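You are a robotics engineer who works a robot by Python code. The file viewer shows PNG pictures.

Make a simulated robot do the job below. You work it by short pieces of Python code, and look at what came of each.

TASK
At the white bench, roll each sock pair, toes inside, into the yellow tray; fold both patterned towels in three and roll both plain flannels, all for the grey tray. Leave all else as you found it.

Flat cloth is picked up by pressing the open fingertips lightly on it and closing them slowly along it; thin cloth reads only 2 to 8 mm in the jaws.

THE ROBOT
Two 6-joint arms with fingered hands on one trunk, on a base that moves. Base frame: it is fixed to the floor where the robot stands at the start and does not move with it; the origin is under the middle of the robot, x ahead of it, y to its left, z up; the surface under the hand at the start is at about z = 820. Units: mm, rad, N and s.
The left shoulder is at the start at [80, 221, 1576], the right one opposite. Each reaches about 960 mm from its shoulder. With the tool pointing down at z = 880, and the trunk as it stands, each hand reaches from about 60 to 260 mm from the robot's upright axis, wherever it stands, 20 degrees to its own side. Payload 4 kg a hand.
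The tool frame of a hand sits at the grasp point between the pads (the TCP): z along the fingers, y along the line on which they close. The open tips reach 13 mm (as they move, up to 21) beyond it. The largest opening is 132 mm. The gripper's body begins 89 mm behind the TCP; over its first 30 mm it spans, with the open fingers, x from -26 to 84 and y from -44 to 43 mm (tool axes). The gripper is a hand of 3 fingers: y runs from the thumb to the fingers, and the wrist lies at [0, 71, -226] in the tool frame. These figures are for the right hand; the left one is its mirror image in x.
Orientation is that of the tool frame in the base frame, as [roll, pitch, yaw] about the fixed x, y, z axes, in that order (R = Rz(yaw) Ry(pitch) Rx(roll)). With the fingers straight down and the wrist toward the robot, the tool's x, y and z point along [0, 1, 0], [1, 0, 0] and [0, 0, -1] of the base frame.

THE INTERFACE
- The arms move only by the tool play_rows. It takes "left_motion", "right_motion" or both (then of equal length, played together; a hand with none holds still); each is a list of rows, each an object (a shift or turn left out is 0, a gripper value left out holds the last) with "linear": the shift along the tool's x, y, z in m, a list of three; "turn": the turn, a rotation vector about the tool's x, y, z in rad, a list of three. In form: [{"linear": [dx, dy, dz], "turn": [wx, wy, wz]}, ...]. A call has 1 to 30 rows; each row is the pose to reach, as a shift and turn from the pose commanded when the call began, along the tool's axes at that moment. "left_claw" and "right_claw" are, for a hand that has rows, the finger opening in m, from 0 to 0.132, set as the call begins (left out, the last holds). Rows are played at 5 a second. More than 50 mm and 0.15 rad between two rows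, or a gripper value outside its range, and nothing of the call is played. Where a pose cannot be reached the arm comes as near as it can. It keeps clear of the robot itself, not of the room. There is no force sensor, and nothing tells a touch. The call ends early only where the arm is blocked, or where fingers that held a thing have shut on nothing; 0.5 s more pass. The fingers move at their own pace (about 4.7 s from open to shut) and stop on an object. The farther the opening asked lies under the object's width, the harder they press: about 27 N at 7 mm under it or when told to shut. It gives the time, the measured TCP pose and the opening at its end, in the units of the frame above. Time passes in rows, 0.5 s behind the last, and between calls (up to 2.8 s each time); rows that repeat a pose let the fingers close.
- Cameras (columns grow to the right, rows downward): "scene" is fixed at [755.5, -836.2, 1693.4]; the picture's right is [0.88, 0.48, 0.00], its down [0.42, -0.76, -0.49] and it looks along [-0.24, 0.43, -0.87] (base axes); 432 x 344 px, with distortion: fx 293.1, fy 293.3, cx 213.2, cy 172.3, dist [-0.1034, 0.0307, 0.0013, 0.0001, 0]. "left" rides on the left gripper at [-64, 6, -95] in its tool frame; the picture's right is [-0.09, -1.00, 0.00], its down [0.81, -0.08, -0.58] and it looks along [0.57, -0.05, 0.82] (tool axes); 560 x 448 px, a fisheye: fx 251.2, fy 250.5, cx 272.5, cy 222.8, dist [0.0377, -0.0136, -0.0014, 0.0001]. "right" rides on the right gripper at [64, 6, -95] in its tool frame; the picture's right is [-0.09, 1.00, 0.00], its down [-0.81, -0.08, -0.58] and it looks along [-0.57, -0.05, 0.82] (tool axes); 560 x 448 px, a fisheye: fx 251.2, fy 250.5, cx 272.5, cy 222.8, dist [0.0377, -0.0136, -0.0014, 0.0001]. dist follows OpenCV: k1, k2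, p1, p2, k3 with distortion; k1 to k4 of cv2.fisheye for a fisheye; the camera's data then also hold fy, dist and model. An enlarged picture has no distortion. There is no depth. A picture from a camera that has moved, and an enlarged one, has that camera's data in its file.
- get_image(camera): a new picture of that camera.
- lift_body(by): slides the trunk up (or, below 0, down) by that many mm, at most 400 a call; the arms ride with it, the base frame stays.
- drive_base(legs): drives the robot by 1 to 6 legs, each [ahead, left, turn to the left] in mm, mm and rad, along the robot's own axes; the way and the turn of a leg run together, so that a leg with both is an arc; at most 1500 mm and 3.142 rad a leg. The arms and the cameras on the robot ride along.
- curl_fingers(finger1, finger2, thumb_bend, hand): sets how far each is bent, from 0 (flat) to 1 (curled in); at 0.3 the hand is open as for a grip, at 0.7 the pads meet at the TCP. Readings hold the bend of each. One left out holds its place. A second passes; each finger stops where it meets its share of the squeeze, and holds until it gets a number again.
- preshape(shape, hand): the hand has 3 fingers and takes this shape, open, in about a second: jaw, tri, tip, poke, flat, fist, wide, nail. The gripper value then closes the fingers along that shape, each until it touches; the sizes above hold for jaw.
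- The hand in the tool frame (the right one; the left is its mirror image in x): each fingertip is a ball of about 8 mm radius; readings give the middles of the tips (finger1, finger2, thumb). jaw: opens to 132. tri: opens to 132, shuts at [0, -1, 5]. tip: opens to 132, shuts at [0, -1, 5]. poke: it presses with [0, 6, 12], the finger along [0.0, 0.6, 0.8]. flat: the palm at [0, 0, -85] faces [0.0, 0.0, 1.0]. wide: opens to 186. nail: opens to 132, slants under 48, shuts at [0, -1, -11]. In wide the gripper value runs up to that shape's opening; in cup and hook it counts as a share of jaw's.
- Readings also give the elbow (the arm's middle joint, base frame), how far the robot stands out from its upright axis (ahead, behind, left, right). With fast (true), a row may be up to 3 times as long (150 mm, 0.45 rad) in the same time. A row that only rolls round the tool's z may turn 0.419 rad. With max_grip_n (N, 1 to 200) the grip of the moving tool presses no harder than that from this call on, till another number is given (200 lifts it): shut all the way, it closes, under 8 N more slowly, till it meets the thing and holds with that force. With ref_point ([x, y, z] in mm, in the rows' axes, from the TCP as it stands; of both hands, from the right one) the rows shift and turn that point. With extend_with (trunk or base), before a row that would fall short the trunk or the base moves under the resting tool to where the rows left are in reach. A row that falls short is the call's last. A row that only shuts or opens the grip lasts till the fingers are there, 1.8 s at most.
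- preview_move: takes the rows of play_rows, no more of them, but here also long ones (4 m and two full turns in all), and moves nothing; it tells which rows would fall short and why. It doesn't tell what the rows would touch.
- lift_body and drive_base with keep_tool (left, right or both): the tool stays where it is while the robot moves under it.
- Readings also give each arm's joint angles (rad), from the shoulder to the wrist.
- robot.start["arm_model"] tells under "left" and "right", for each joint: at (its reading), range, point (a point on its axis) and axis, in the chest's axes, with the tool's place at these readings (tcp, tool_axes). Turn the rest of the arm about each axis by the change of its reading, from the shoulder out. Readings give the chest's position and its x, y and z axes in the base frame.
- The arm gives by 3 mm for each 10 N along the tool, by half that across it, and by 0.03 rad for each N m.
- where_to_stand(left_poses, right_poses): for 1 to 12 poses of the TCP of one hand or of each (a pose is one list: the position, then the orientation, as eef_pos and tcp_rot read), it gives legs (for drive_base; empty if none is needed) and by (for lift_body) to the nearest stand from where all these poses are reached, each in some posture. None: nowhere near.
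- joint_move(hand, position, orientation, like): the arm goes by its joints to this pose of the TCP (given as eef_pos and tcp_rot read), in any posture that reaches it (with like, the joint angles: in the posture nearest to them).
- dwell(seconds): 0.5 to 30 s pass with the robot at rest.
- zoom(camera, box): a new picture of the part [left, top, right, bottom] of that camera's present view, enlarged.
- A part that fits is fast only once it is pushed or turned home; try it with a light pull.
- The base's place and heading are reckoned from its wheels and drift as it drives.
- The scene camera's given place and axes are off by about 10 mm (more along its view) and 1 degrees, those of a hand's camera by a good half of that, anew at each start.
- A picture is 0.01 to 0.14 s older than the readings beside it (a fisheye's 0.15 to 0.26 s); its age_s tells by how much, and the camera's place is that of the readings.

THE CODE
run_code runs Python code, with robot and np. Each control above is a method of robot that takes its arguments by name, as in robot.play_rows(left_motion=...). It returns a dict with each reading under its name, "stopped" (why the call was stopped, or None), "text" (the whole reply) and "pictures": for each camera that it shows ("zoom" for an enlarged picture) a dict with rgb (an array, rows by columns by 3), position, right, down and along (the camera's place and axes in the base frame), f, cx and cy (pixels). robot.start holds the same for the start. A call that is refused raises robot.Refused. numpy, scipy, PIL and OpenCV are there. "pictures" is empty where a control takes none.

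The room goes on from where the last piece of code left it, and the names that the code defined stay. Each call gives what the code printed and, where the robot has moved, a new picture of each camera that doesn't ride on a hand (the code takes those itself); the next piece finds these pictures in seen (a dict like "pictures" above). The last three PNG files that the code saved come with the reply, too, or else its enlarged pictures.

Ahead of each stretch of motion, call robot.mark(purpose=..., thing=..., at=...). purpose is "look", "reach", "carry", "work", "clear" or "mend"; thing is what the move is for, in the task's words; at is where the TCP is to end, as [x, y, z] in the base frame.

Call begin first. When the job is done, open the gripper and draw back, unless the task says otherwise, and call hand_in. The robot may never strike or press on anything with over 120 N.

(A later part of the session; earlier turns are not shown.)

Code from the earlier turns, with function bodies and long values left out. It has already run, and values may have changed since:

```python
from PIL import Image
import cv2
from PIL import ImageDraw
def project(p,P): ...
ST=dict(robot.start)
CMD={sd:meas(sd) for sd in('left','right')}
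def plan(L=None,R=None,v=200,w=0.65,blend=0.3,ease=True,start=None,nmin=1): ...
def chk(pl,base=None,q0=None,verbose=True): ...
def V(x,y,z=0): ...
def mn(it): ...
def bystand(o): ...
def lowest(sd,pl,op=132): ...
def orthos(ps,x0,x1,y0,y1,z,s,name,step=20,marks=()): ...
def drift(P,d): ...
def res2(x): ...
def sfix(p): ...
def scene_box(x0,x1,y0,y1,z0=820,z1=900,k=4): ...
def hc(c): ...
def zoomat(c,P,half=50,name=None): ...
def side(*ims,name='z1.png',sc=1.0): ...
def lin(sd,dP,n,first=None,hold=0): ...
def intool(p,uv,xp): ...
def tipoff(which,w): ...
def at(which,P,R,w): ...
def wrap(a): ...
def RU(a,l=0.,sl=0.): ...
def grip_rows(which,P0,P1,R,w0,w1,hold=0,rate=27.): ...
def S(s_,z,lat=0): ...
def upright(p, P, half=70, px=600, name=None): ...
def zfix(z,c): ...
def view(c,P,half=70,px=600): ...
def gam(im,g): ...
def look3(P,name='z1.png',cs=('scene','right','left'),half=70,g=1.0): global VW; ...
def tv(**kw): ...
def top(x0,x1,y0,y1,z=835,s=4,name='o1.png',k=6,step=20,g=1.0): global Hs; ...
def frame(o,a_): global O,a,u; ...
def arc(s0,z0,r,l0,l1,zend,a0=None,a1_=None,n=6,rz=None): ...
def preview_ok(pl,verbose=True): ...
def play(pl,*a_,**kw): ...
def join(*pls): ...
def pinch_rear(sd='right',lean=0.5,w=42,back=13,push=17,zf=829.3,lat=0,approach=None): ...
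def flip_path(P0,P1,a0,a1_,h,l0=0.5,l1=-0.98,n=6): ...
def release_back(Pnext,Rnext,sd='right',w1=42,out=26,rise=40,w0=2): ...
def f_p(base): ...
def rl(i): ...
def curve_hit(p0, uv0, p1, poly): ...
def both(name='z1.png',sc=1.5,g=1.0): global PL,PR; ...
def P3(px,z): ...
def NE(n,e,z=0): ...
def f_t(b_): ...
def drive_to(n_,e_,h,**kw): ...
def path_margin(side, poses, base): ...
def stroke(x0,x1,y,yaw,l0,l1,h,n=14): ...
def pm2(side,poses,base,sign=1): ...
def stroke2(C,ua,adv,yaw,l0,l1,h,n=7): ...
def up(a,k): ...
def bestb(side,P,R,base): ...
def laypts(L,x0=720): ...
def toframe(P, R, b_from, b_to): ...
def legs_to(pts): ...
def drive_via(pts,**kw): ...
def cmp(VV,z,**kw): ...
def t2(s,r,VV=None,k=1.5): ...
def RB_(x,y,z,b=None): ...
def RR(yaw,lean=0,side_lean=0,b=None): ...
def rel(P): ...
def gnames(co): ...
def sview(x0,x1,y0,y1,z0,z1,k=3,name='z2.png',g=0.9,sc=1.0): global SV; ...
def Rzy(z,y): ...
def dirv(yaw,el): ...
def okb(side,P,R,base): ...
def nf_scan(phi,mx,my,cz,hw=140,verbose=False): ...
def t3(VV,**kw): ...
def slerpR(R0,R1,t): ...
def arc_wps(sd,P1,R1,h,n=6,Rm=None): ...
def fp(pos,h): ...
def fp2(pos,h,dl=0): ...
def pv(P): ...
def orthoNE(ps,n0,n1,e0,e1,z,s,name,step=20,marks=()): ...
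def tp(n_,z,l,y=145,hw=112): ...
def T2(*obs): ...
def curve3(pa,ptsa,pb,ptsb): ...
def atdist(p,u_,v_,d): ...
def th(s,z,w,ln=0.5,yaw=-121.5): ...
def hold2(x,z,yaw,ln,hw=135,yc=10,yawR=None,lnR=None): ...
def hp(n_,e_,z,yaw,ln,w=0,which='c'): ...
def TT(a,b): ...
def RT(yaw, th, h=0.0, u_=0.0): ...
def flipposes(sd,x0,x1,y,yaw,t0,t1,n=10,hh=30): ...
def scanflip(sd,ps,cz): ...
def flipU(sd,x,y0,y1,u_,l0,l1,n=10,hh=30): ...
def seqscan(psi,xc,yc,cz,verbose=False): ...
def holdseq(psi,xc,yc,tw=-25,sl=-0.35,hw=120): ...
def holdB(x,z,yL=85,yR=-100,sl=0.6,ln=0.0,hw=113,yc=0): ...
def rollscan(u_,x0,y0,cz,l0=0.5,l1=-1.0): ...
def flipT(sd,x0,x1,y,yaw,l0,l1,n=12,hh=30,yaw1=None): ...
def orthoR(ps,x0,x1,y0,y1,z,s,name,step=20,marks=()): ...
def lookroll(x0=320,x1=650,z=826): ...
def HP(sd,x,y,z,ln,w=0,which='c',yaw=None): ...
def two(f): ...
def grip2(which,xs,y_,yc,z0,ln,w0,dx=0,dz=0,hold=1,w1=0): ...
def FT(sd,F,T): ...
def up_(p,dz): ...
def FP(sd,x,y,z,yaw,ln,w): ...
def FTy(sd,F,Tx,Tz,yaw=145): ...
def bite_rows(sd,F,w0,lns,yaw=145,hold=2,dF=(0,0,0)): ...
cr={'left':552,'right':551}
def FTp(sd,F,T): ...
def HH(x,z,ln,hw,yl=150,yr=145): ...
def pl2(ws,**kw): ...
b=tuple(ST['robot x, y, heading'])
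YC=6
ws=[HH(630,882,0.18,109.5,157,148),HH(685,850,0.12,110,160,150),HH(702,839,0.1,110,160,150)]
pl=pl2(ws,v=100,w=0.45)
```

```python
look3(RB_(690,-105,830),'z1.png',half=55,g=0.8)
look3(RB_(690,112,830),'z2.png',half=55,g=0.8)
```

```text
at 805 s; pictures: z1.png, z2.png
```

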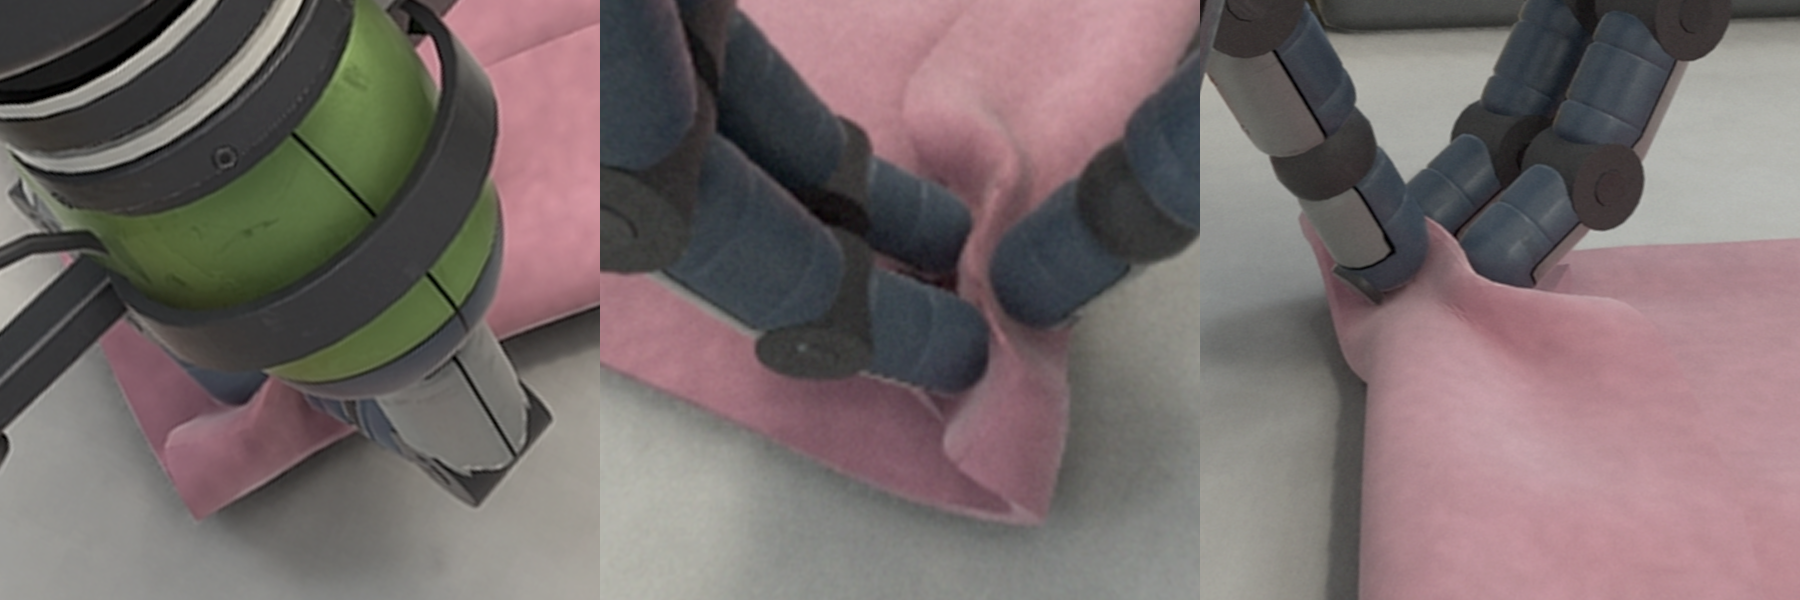

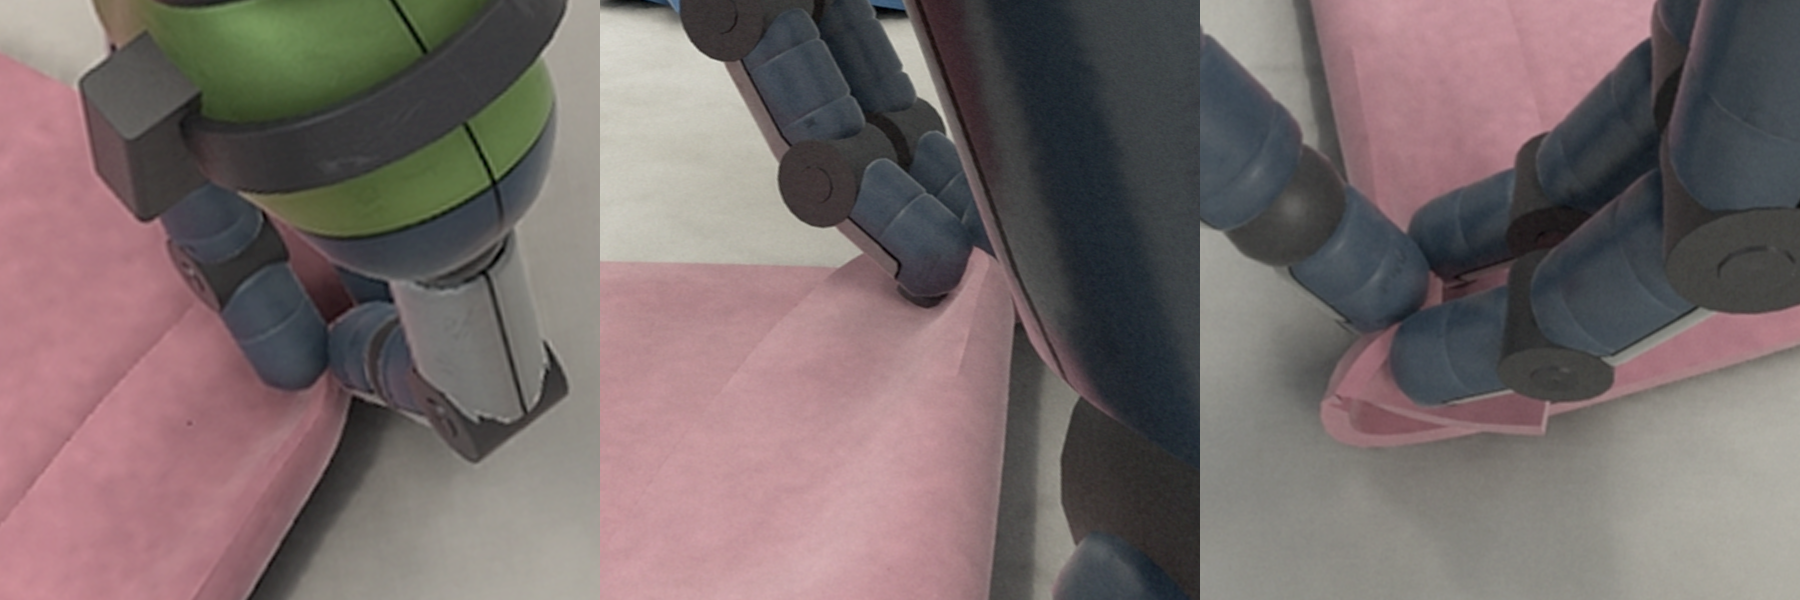

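```python
robot.mark(purpose='work',thing='pink flannel',at=list(map(float,RB_(640,6,850))))
def HH2(xl,zl,xr,zr,ln,hw,yl,yr): return HP('left',xl,YC+hw,zl,ln,yaw=yl),HP('right',xr,YC-hw,zr,ln,yaw=yr)
ws=[HH2(695,851,694,853,0.35,110,159,150),HH2(677,857,674,861,0.62,110,158,150),HH2(655,854,651,857,0.85,110,157,150),HH2(641,848,637,849,0.92,110,156,150)]
pl=pl2(ws,v=50,w=0.42); chk(pl); play(pl)
lookroll(430,760,828)
look3(RB_(650,-115,835),'z1.png',half=55,g=0.8)
look3(RB_(650,118,835),'z3.png',half=55,g=0.8)
```

```text
left rows 14 min margin 0.28 at 0 [-0.14  0.5   0.78  0.32 -0.5   2.72] end [-0.05  0.09  0.95  2.53 -0.68  0.52] max dq 0.39 elbow zmin 1137
right rows 14 min margin 0.52 at 0 [-0.12  0.52  0.74  0.57 -0.56  2.36] end [ 0.    0.11  0.93  2.33 -0.77  0.67] max dq 0.23 elbow zmin 1139
  left [ 622.8 -497.   850.9] err [-0.1 -0.1 -0.1] 0.004 w 0.0 q [-0.05  0.09  0.96  2.52 -0.68  0.53] |  right [ 567.6 -713.2  852.2] err [0.9 0.2 0.2] 0.006 w 2.4 q [ 0.    0.1   0.94  2.33 -0.76  0.68] | t 807.8
(745, 777, 3)
at 808 s; pictures: scene, z2.png, z1.png, z3.png
```

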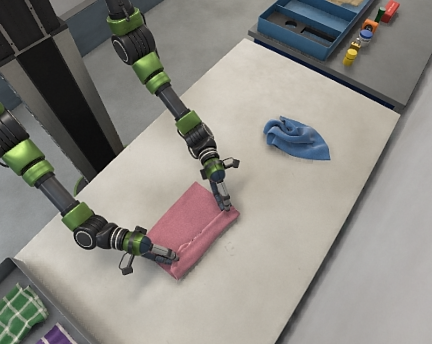

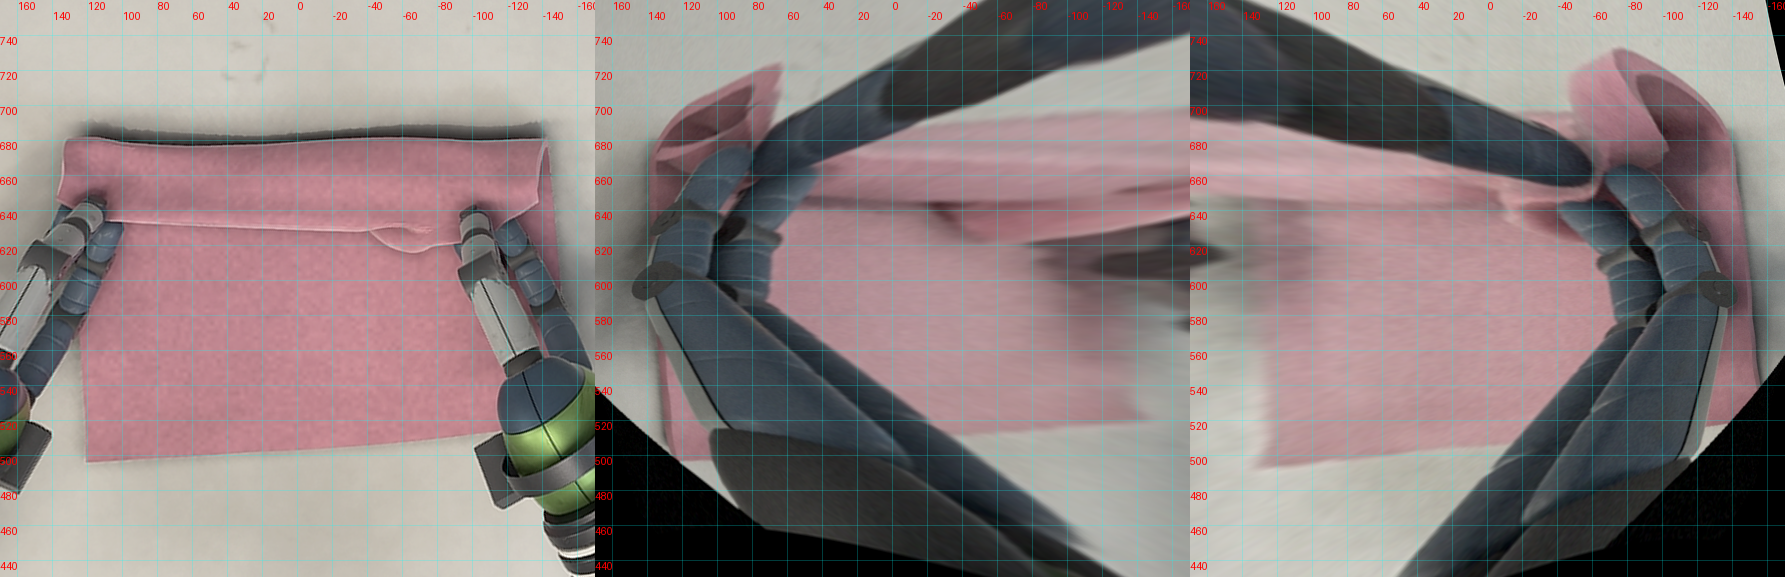

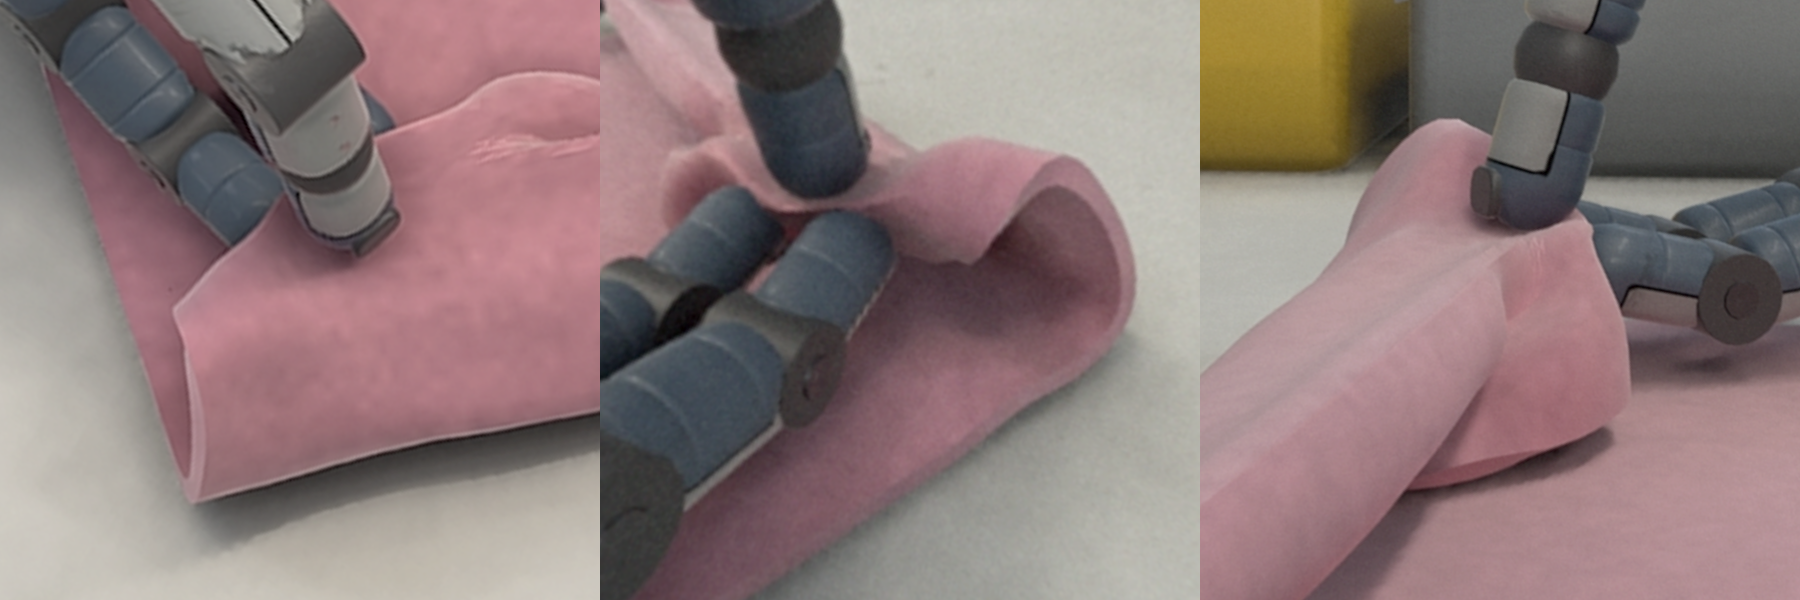

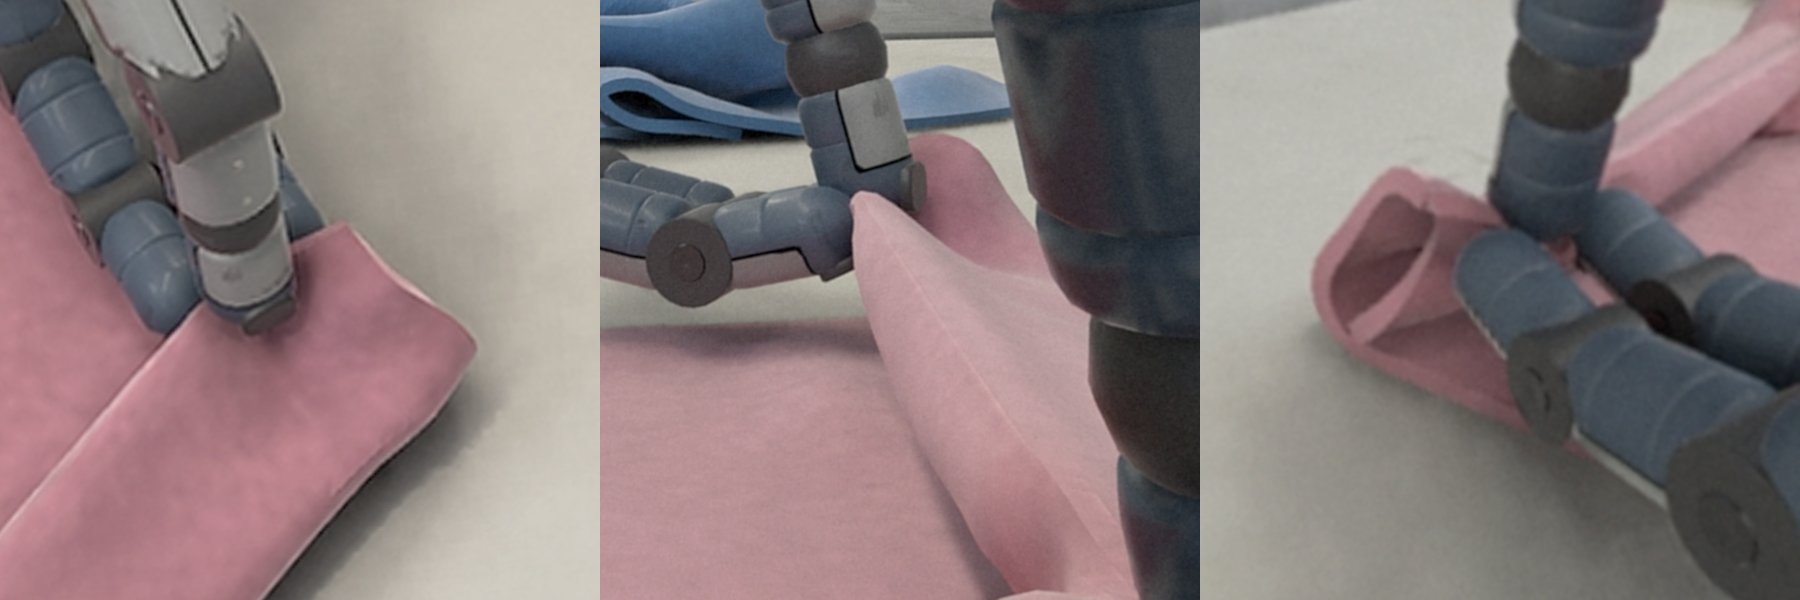

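```python
robot.mark(purpose='clear',thing='pink flannel',at=list(map(float,RB_(640,6,856))))
pl={}
for sd in cr:
    P,R_=CMD[sd]; F=P+R_@tipoff('f',0)
    pl[sd]=grip_rows('f',F,F+V(0,0,-2),R_,0,13,hold=1)
play(pl,lc=13,rc=13)
lookroll(430,760,828)
look3(RB_(650,-100,835),'z1.png',half=60,g=0.8)
look3(RB_(650,118,835),'z3.png',half=55,g=0.8)
```

```text
left [ 625.9 -499.2  854.8] err [-0.1  0.1  0.6] 0.002 w 14.4 q [-0.05  0.09  0.96  2.51 -0.66  0.54] |  right [ 571.  -712.6  855.7] err [ 0.6 -0.3  0.5] 0.005 w 13.7 q [ 0.    0.1   0.96  2.32 -0.75  0.69] | t 808.9
(745, 777, 3)
at 809 s; pictures: scene, z2.png, z1.png, z3.png
```

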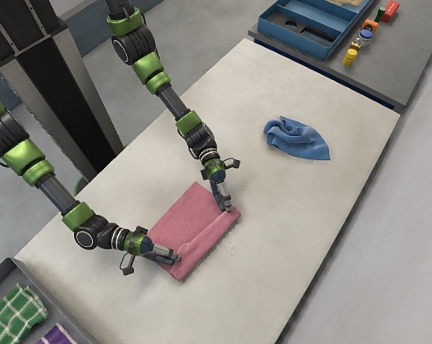

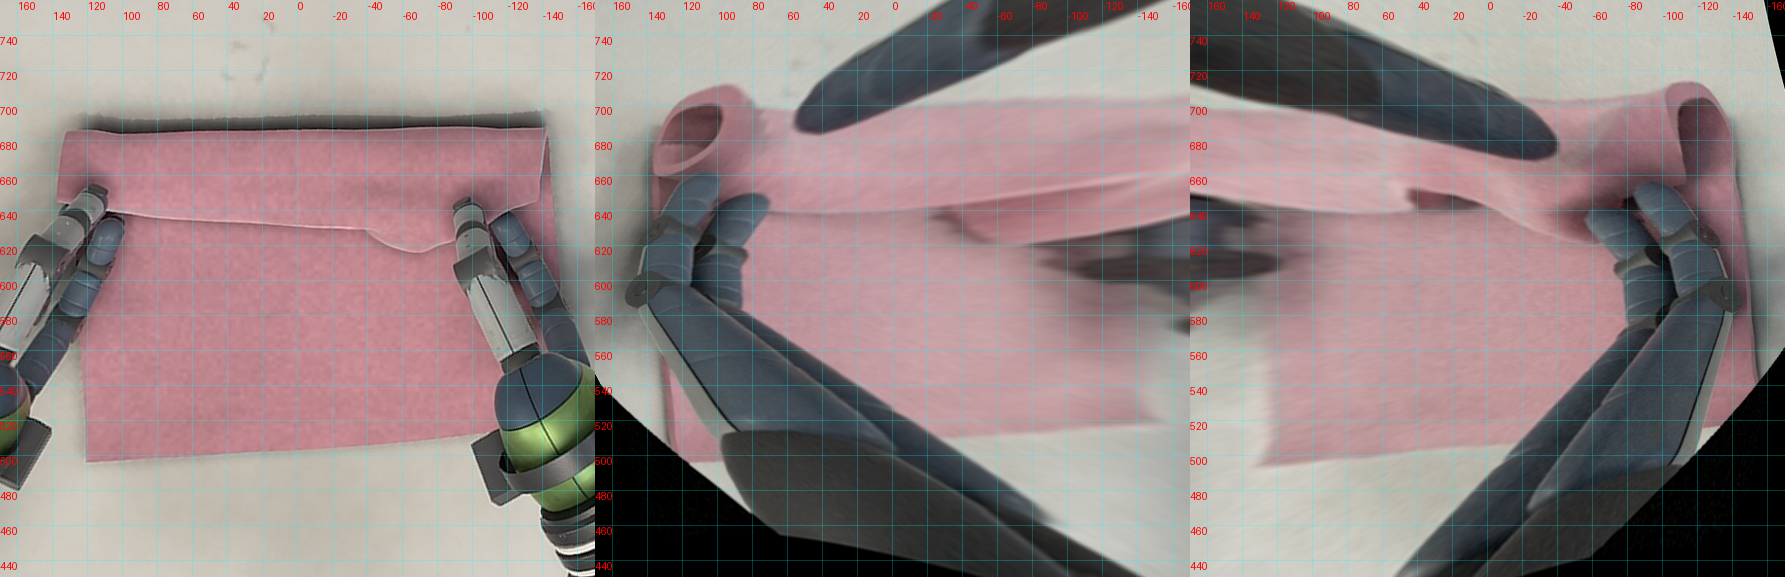

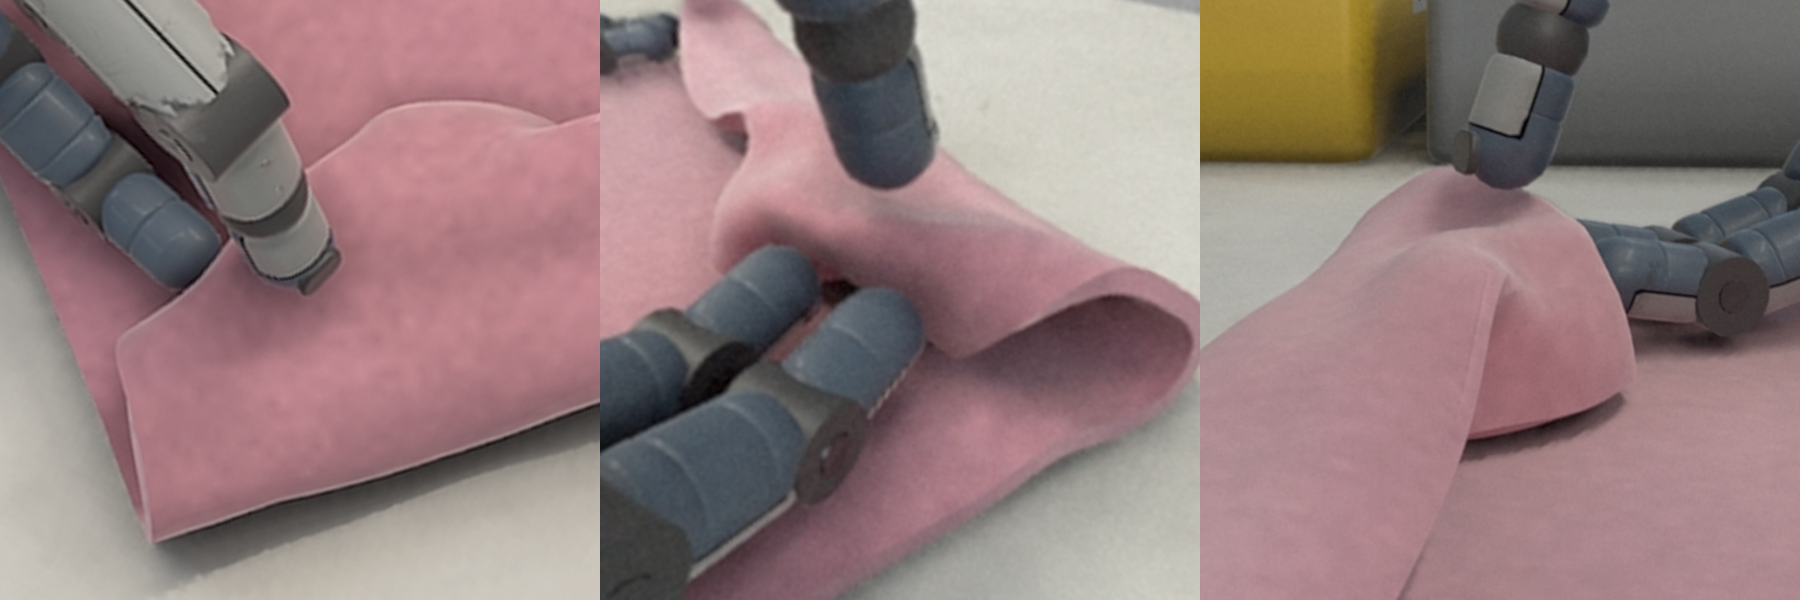

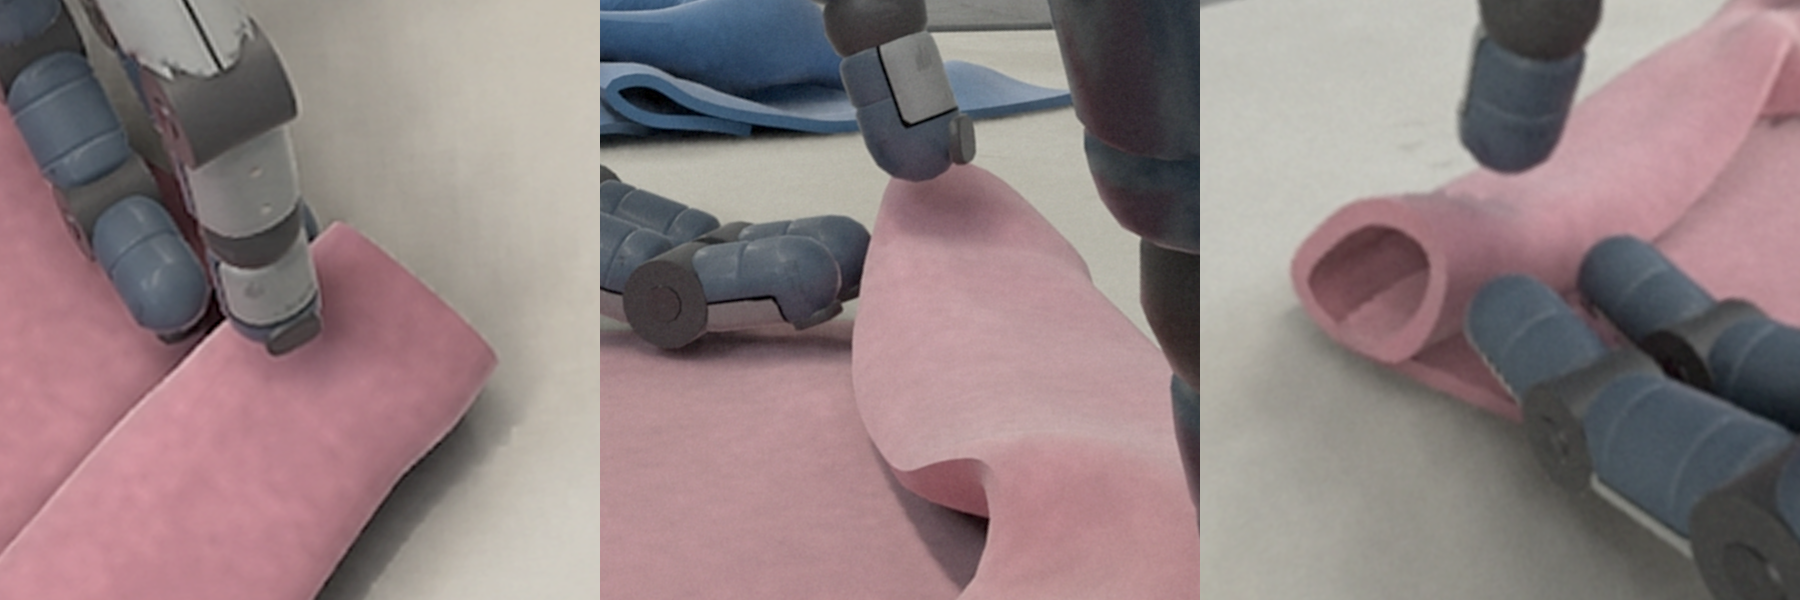

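```python
def sh(p,dx=0,dy=0,dz=0): return (p[0]+RB_(dx,dy,dz)-RB_(0,0,0),p[1])
l0=CMD['left']; r0=CMD['right']
pl=plan(L=[sh(l0,-8,4,2),sh(l0,-12,6,14),HP('left',645,112,890,0.5,yaw=155)],R=[sh(r0,5,-14,-1),sh(r0,8,-42,-1),sh(r0,2,-50,14)],v=45,w=0.45,blend=0.2)
chk(pl); play(pl)
lookroll(430,760,828)
look3(RB_(650,-100,835),'z1.png',half=60,g=0.8)
```

```text
left rows 12 min margin 0.34 at 0 [-0.05  0.09  0.96  2.53 -0.67  0.53] end [-0.1   0.08  1.37  0.87 -0.41  2.18] max dq 0.41 elbow zmin 1133
right rows 12 min margin 0.54 at 0 [ 0.    0.12  0.93  2.33 -0.76  0.68] end [ 0.14  0.1   1.    2.15 -0.82  0.84] max dq 0.03 elbow zmin 1138
  left [ 627.3 -502.8  894.3] err [ 0.2 -0.1 -0.1] 0.006 w 14.4 q [-0.1   0.08  1.37  0.87 -0.42  2.18] |  right [ 561.5 -761.   869.5] err [0.9 0.3 0.3] 0.006 w 13.9 q [ 0.14  0.09  1.02  2.14 -0.81  0.86] | t 811.8
(741, 776, 3)
at 812 s; pictures: scene, z3.png, z2.png, z1.png
```

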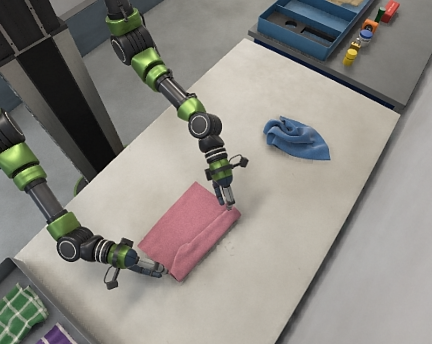

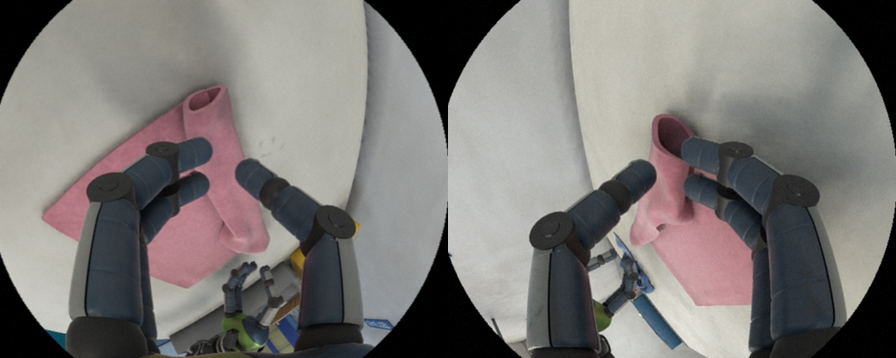

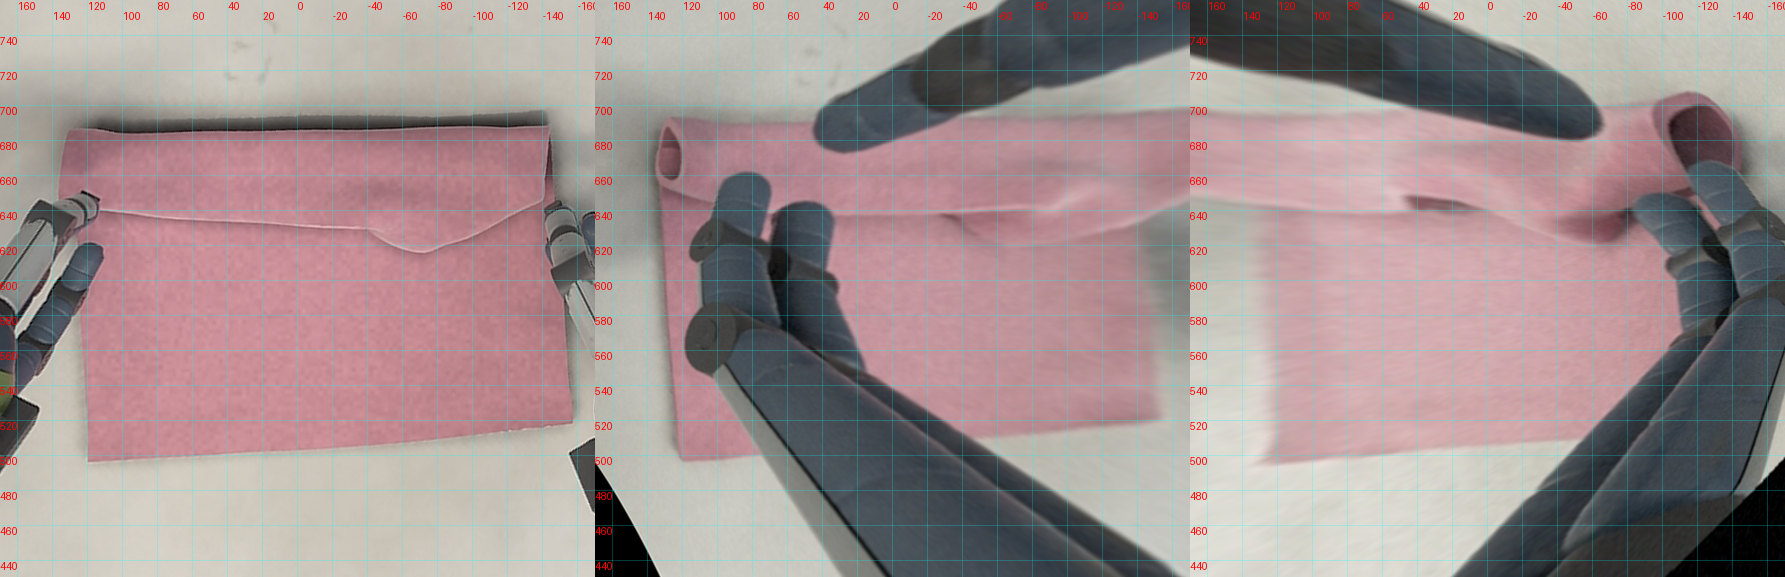

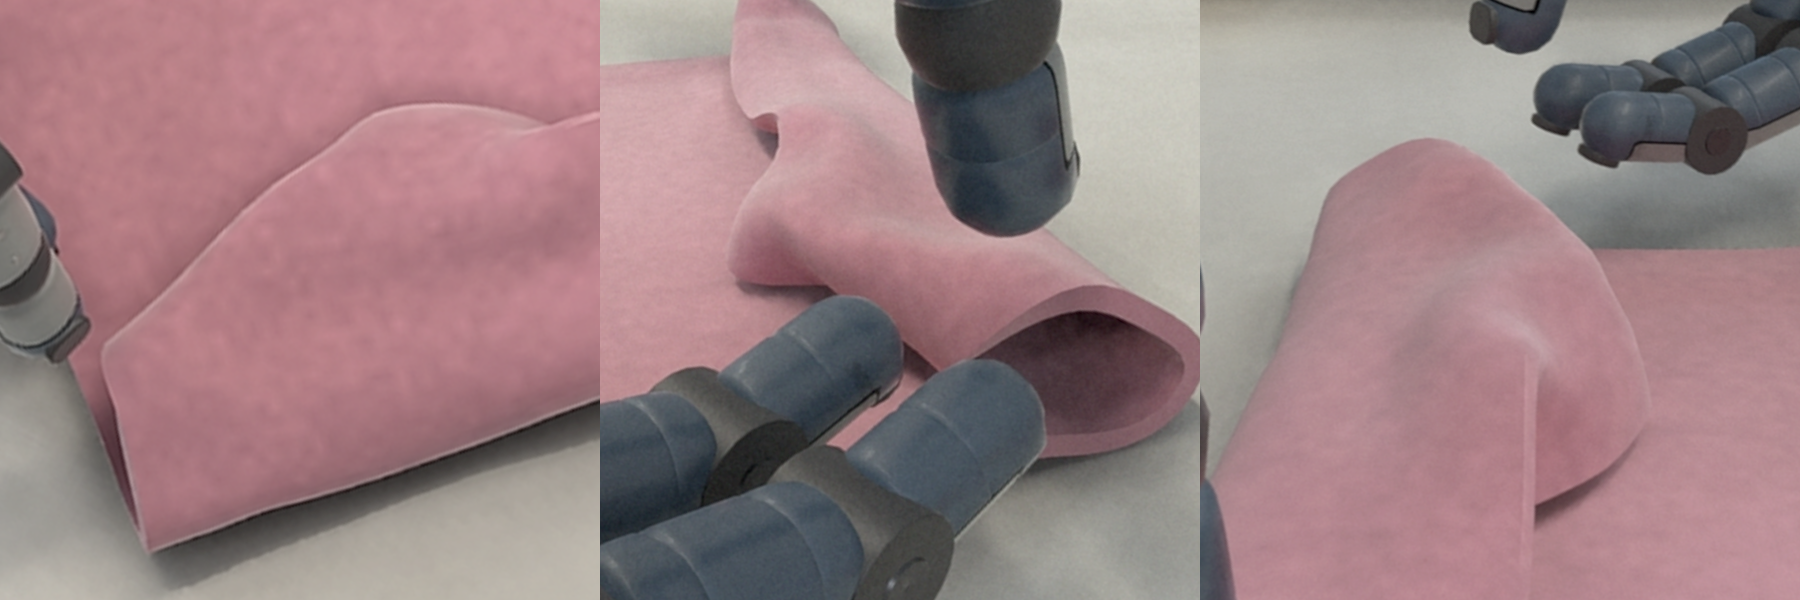

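```python
def endview(p,y,x0,x1,z0=815,z1=885,s=6):
    xx,zz=np.meshgrid(np.linspace(x0,x1,int((x1-x0)*s)),np.linspace(z1,z0,int((z1-z0)*s)))
    bx,by,h_=ST['robot x, y, heading']
    Pw=np.stack([bx+xx*np.cos(h_)-y*np.sin(h_),by+xx*np.sin(h_)+y*np.cos(h_),zz],-1)
    uv=project(p,Pw.reshape(-1,3)).reshape(*xx.shape,2).astype(np.float32)
    I=Image.fromarray(cv2.remap(gam(p['rgb'],0.8),uv[...,0],uv[...,1],cv2.INTER_CUBIC)); D=ImageDraw.Draw(I,'RGBA')
    for x_ in range(int(np.ceil(x0/10)*10),int(x1),10): D.line([(x_-x0)*s,0,(x_-x0)*s,I.height],fill=(0,255,255,60)); D.text(((x_-x0)*s,0),str(x_),fill=(255,0,0))
    for z_ in range(int(np.ceil(z0/10)*10),int(z1),10): D.line([0,(z1-z_)*s,I.width,(z1-z_)*s],fill=(0,255,255,60)); D.text((0,(z1-z_)*s),str(z_),fill=(255,0,0))
    return np.array(I)
def ends(xc,yl,yr,name='z1.png',half=65):
    a_=view('left',RB_(xc,yl,838),half+10); b_=view('right',RB_(xc,yr,838),half+10)
    Image.fromarray(np.hstack([endview(a_,yl,xc-half,xc+half),endview(b_,yr,xc-half,xc+half)])).save(name)
ends(660,133,-142)
look3(RB_(665,130,838),'z2.png',half=50,g=0.8)
```

```text
at 812 s; pictures: z1.png, z2.png
```

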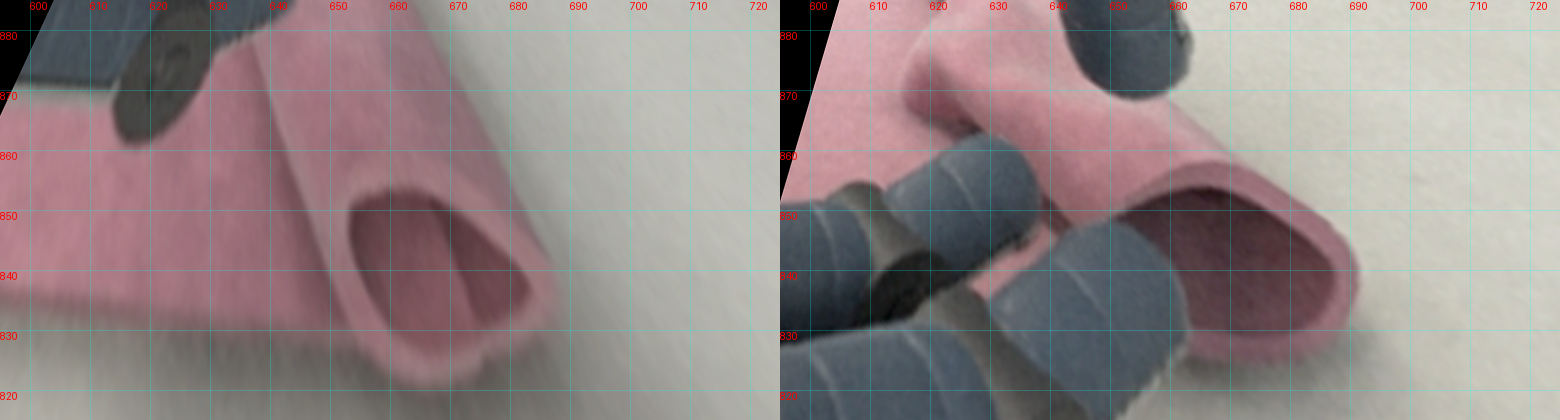

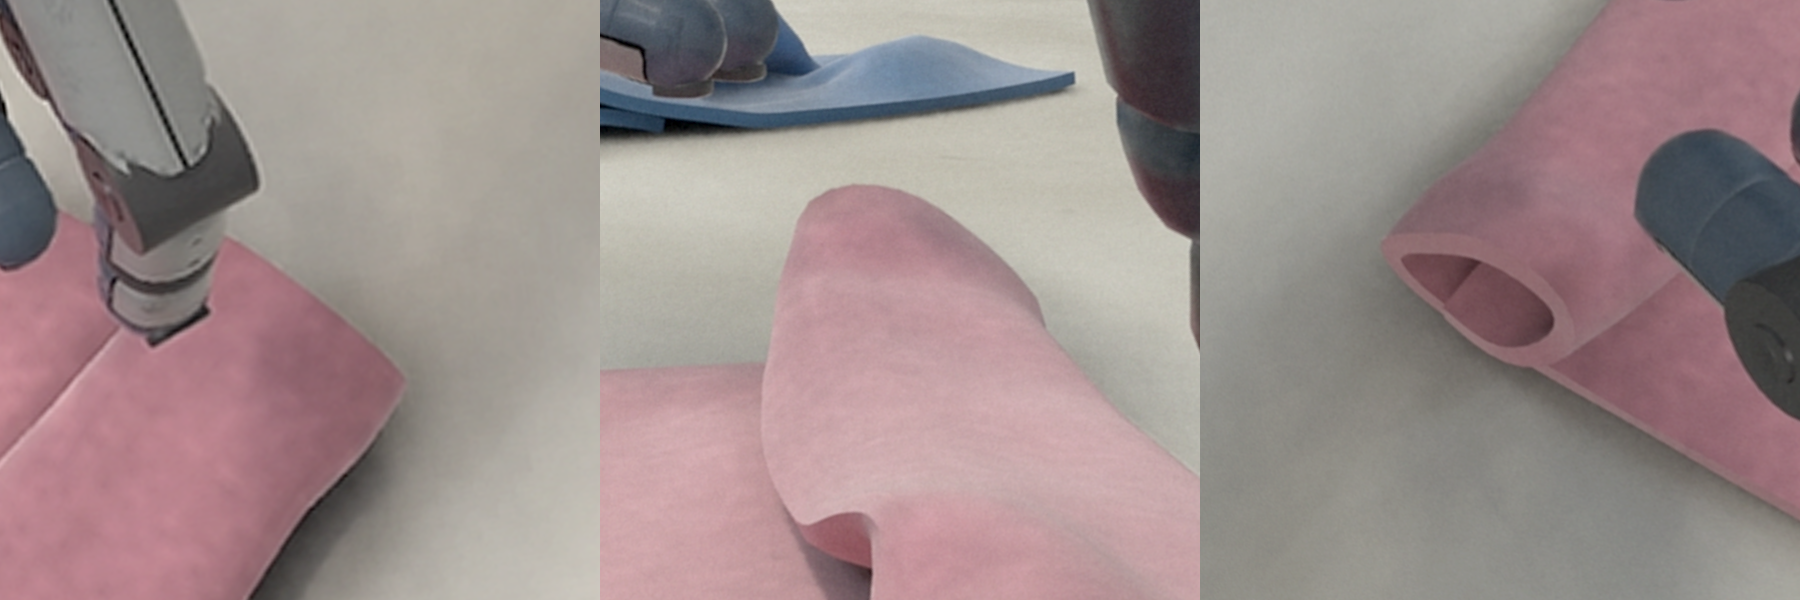

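```python
YC=-4
robot.mark(purpose='work',thing='pink flannel',at=list(map(float,RB_(640,-4,859))))
L=[HP('left',670,100,885,0.25,yaw=153),HP('left',694,88,872,0.05,yaw=152),HP('left',692,84,856,0,yaw=152),HP('left',680,84,853,0,yaw=152)]
R=[HP('right',655,-135,888,0.5,yaw=151),HP('right',694,-100,874,0.05,yaw=152),HP('right',694,-92,856,0,yaw=152),HP('right',682,-92,853,0,yaw=152)]
pl=plan(L=L,R=R,v=70,w=0.55)
st_={sd:pl[sd][-1] for sd in pl}
pl=plan(L=L+[HP('left',640,84,853,0,yaw=152)],R=R+[HP('right',642,-92,853,0,yaw=152)],v=55,w=0.55,blend=0.25)
chk(pl); play(pl)
lookroll(430,760,828); ends(640,133,-142,'z3.png')
```

```text
left rows 18 min margin 0.26 at 17 [-0.22  0.37  1.06  0.25 -0.76  2.75] end [-0.22  0.37  1.06  0.25 -0.76  2.75] max dq 0.11 elbow zmin 1138
right rows 18 min margin 0.30 at 17 [-0.18  0.36  1.06  0.28 -0.77  2.7 ] end [-0.18  0.36  1.06  0.28 -0.77  2.7 ] max dq 0.32 elbow zmin 1136
  left [ 617.5 -529.6  858. ] err [-0.2 -0.7  0. ] 0.003 w 14.4 q [-0.22  0.36  1.08  0.26 -0.77  2.74] |  right [ 580.3 -700.7  858.5] err [ 1.7 -0.1  0.5] 0.003 w 13.9 q [-0.18  0.35  1.08  0.27 -0.78  2.71] | t 816.0
(745, 777, 3)
at 816 s; pictures: scene, z1.png, z2.png, z3.png
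```

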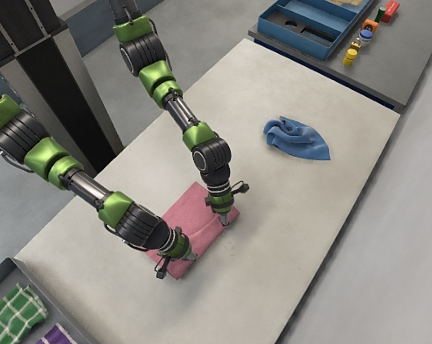

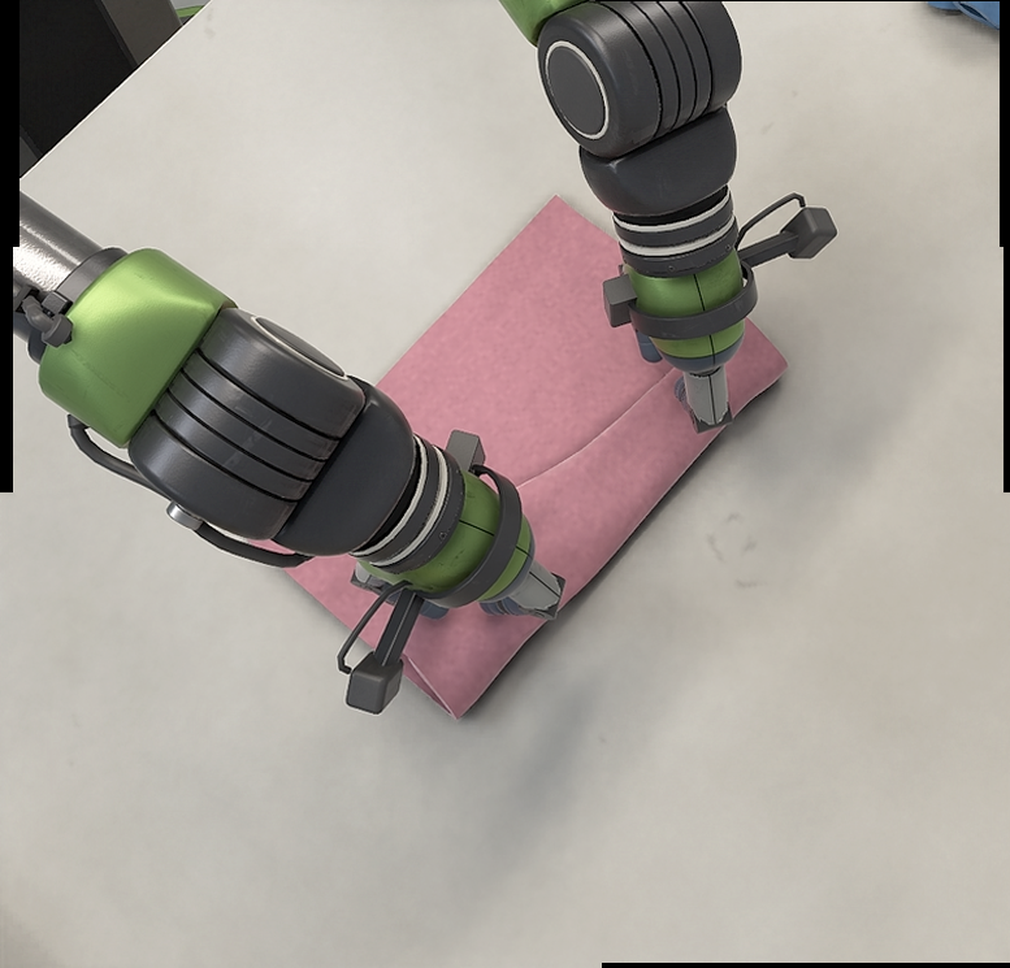

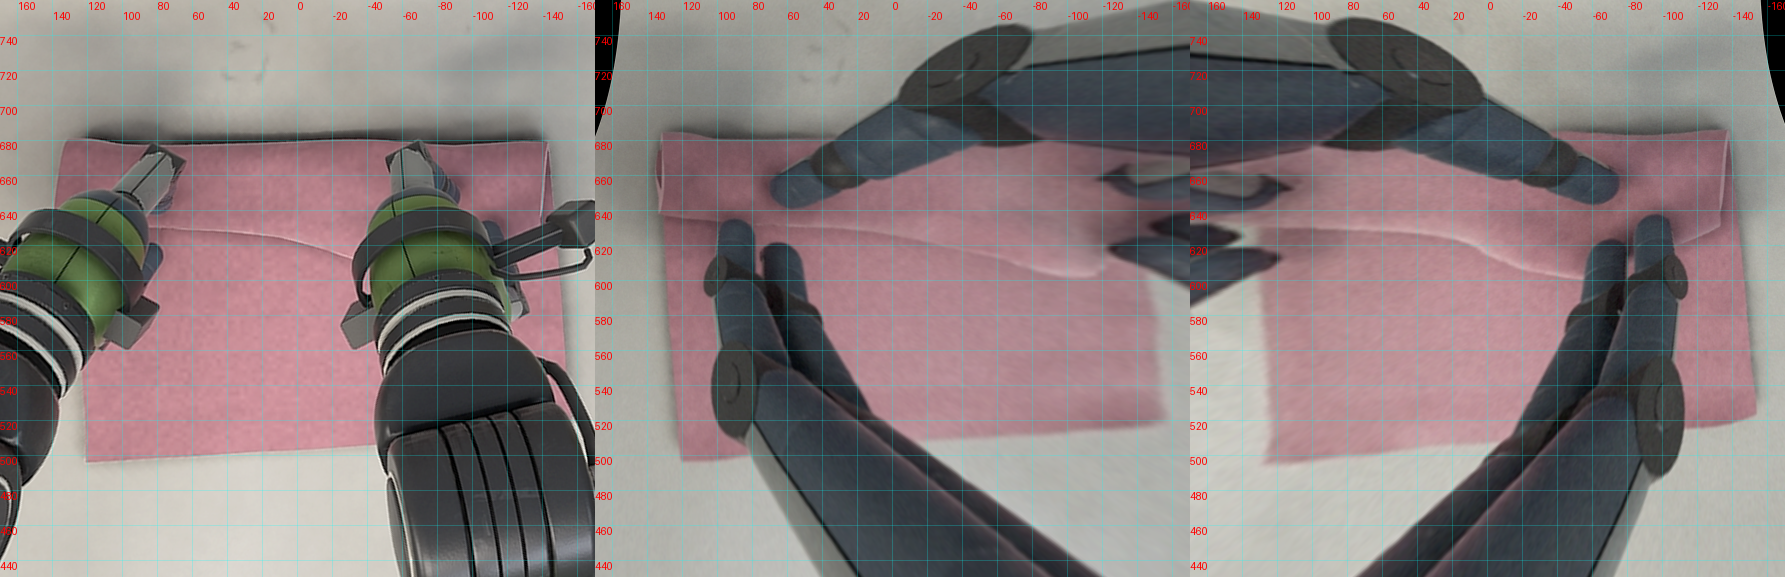

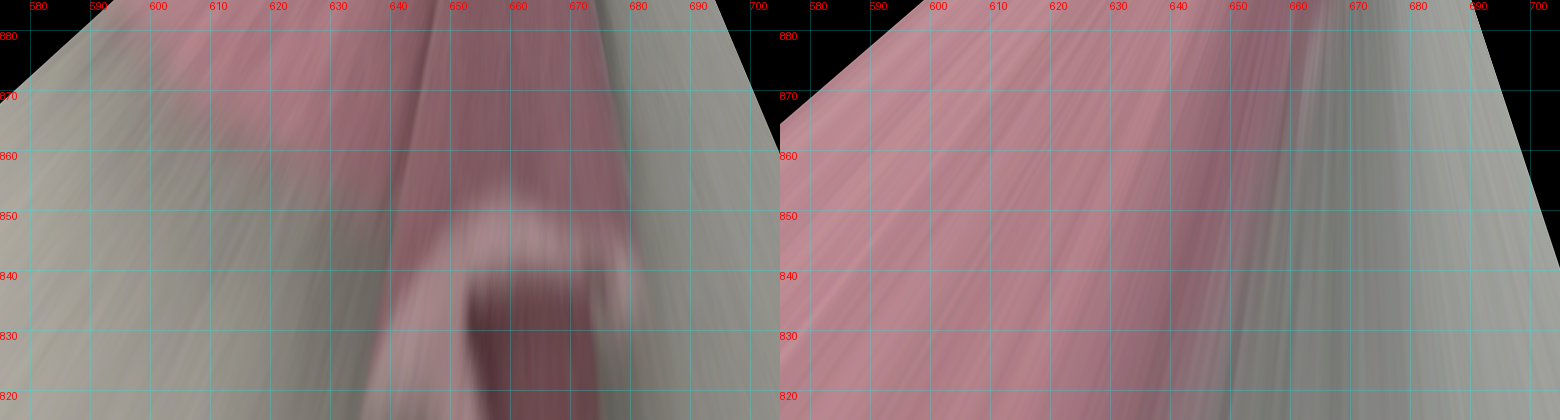

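```python
look3(RB_(625,-60,830),'z1.png',half=60,g=0.8)
look3(RB_(650,-130,832),'z2.png',half=45,g=0.8)
look3(RB_(655,125,832),'z3.png',half=45,g=0.8)
```

```text
at 816 s; pictures: z1.png, z2.png, z3.png
```

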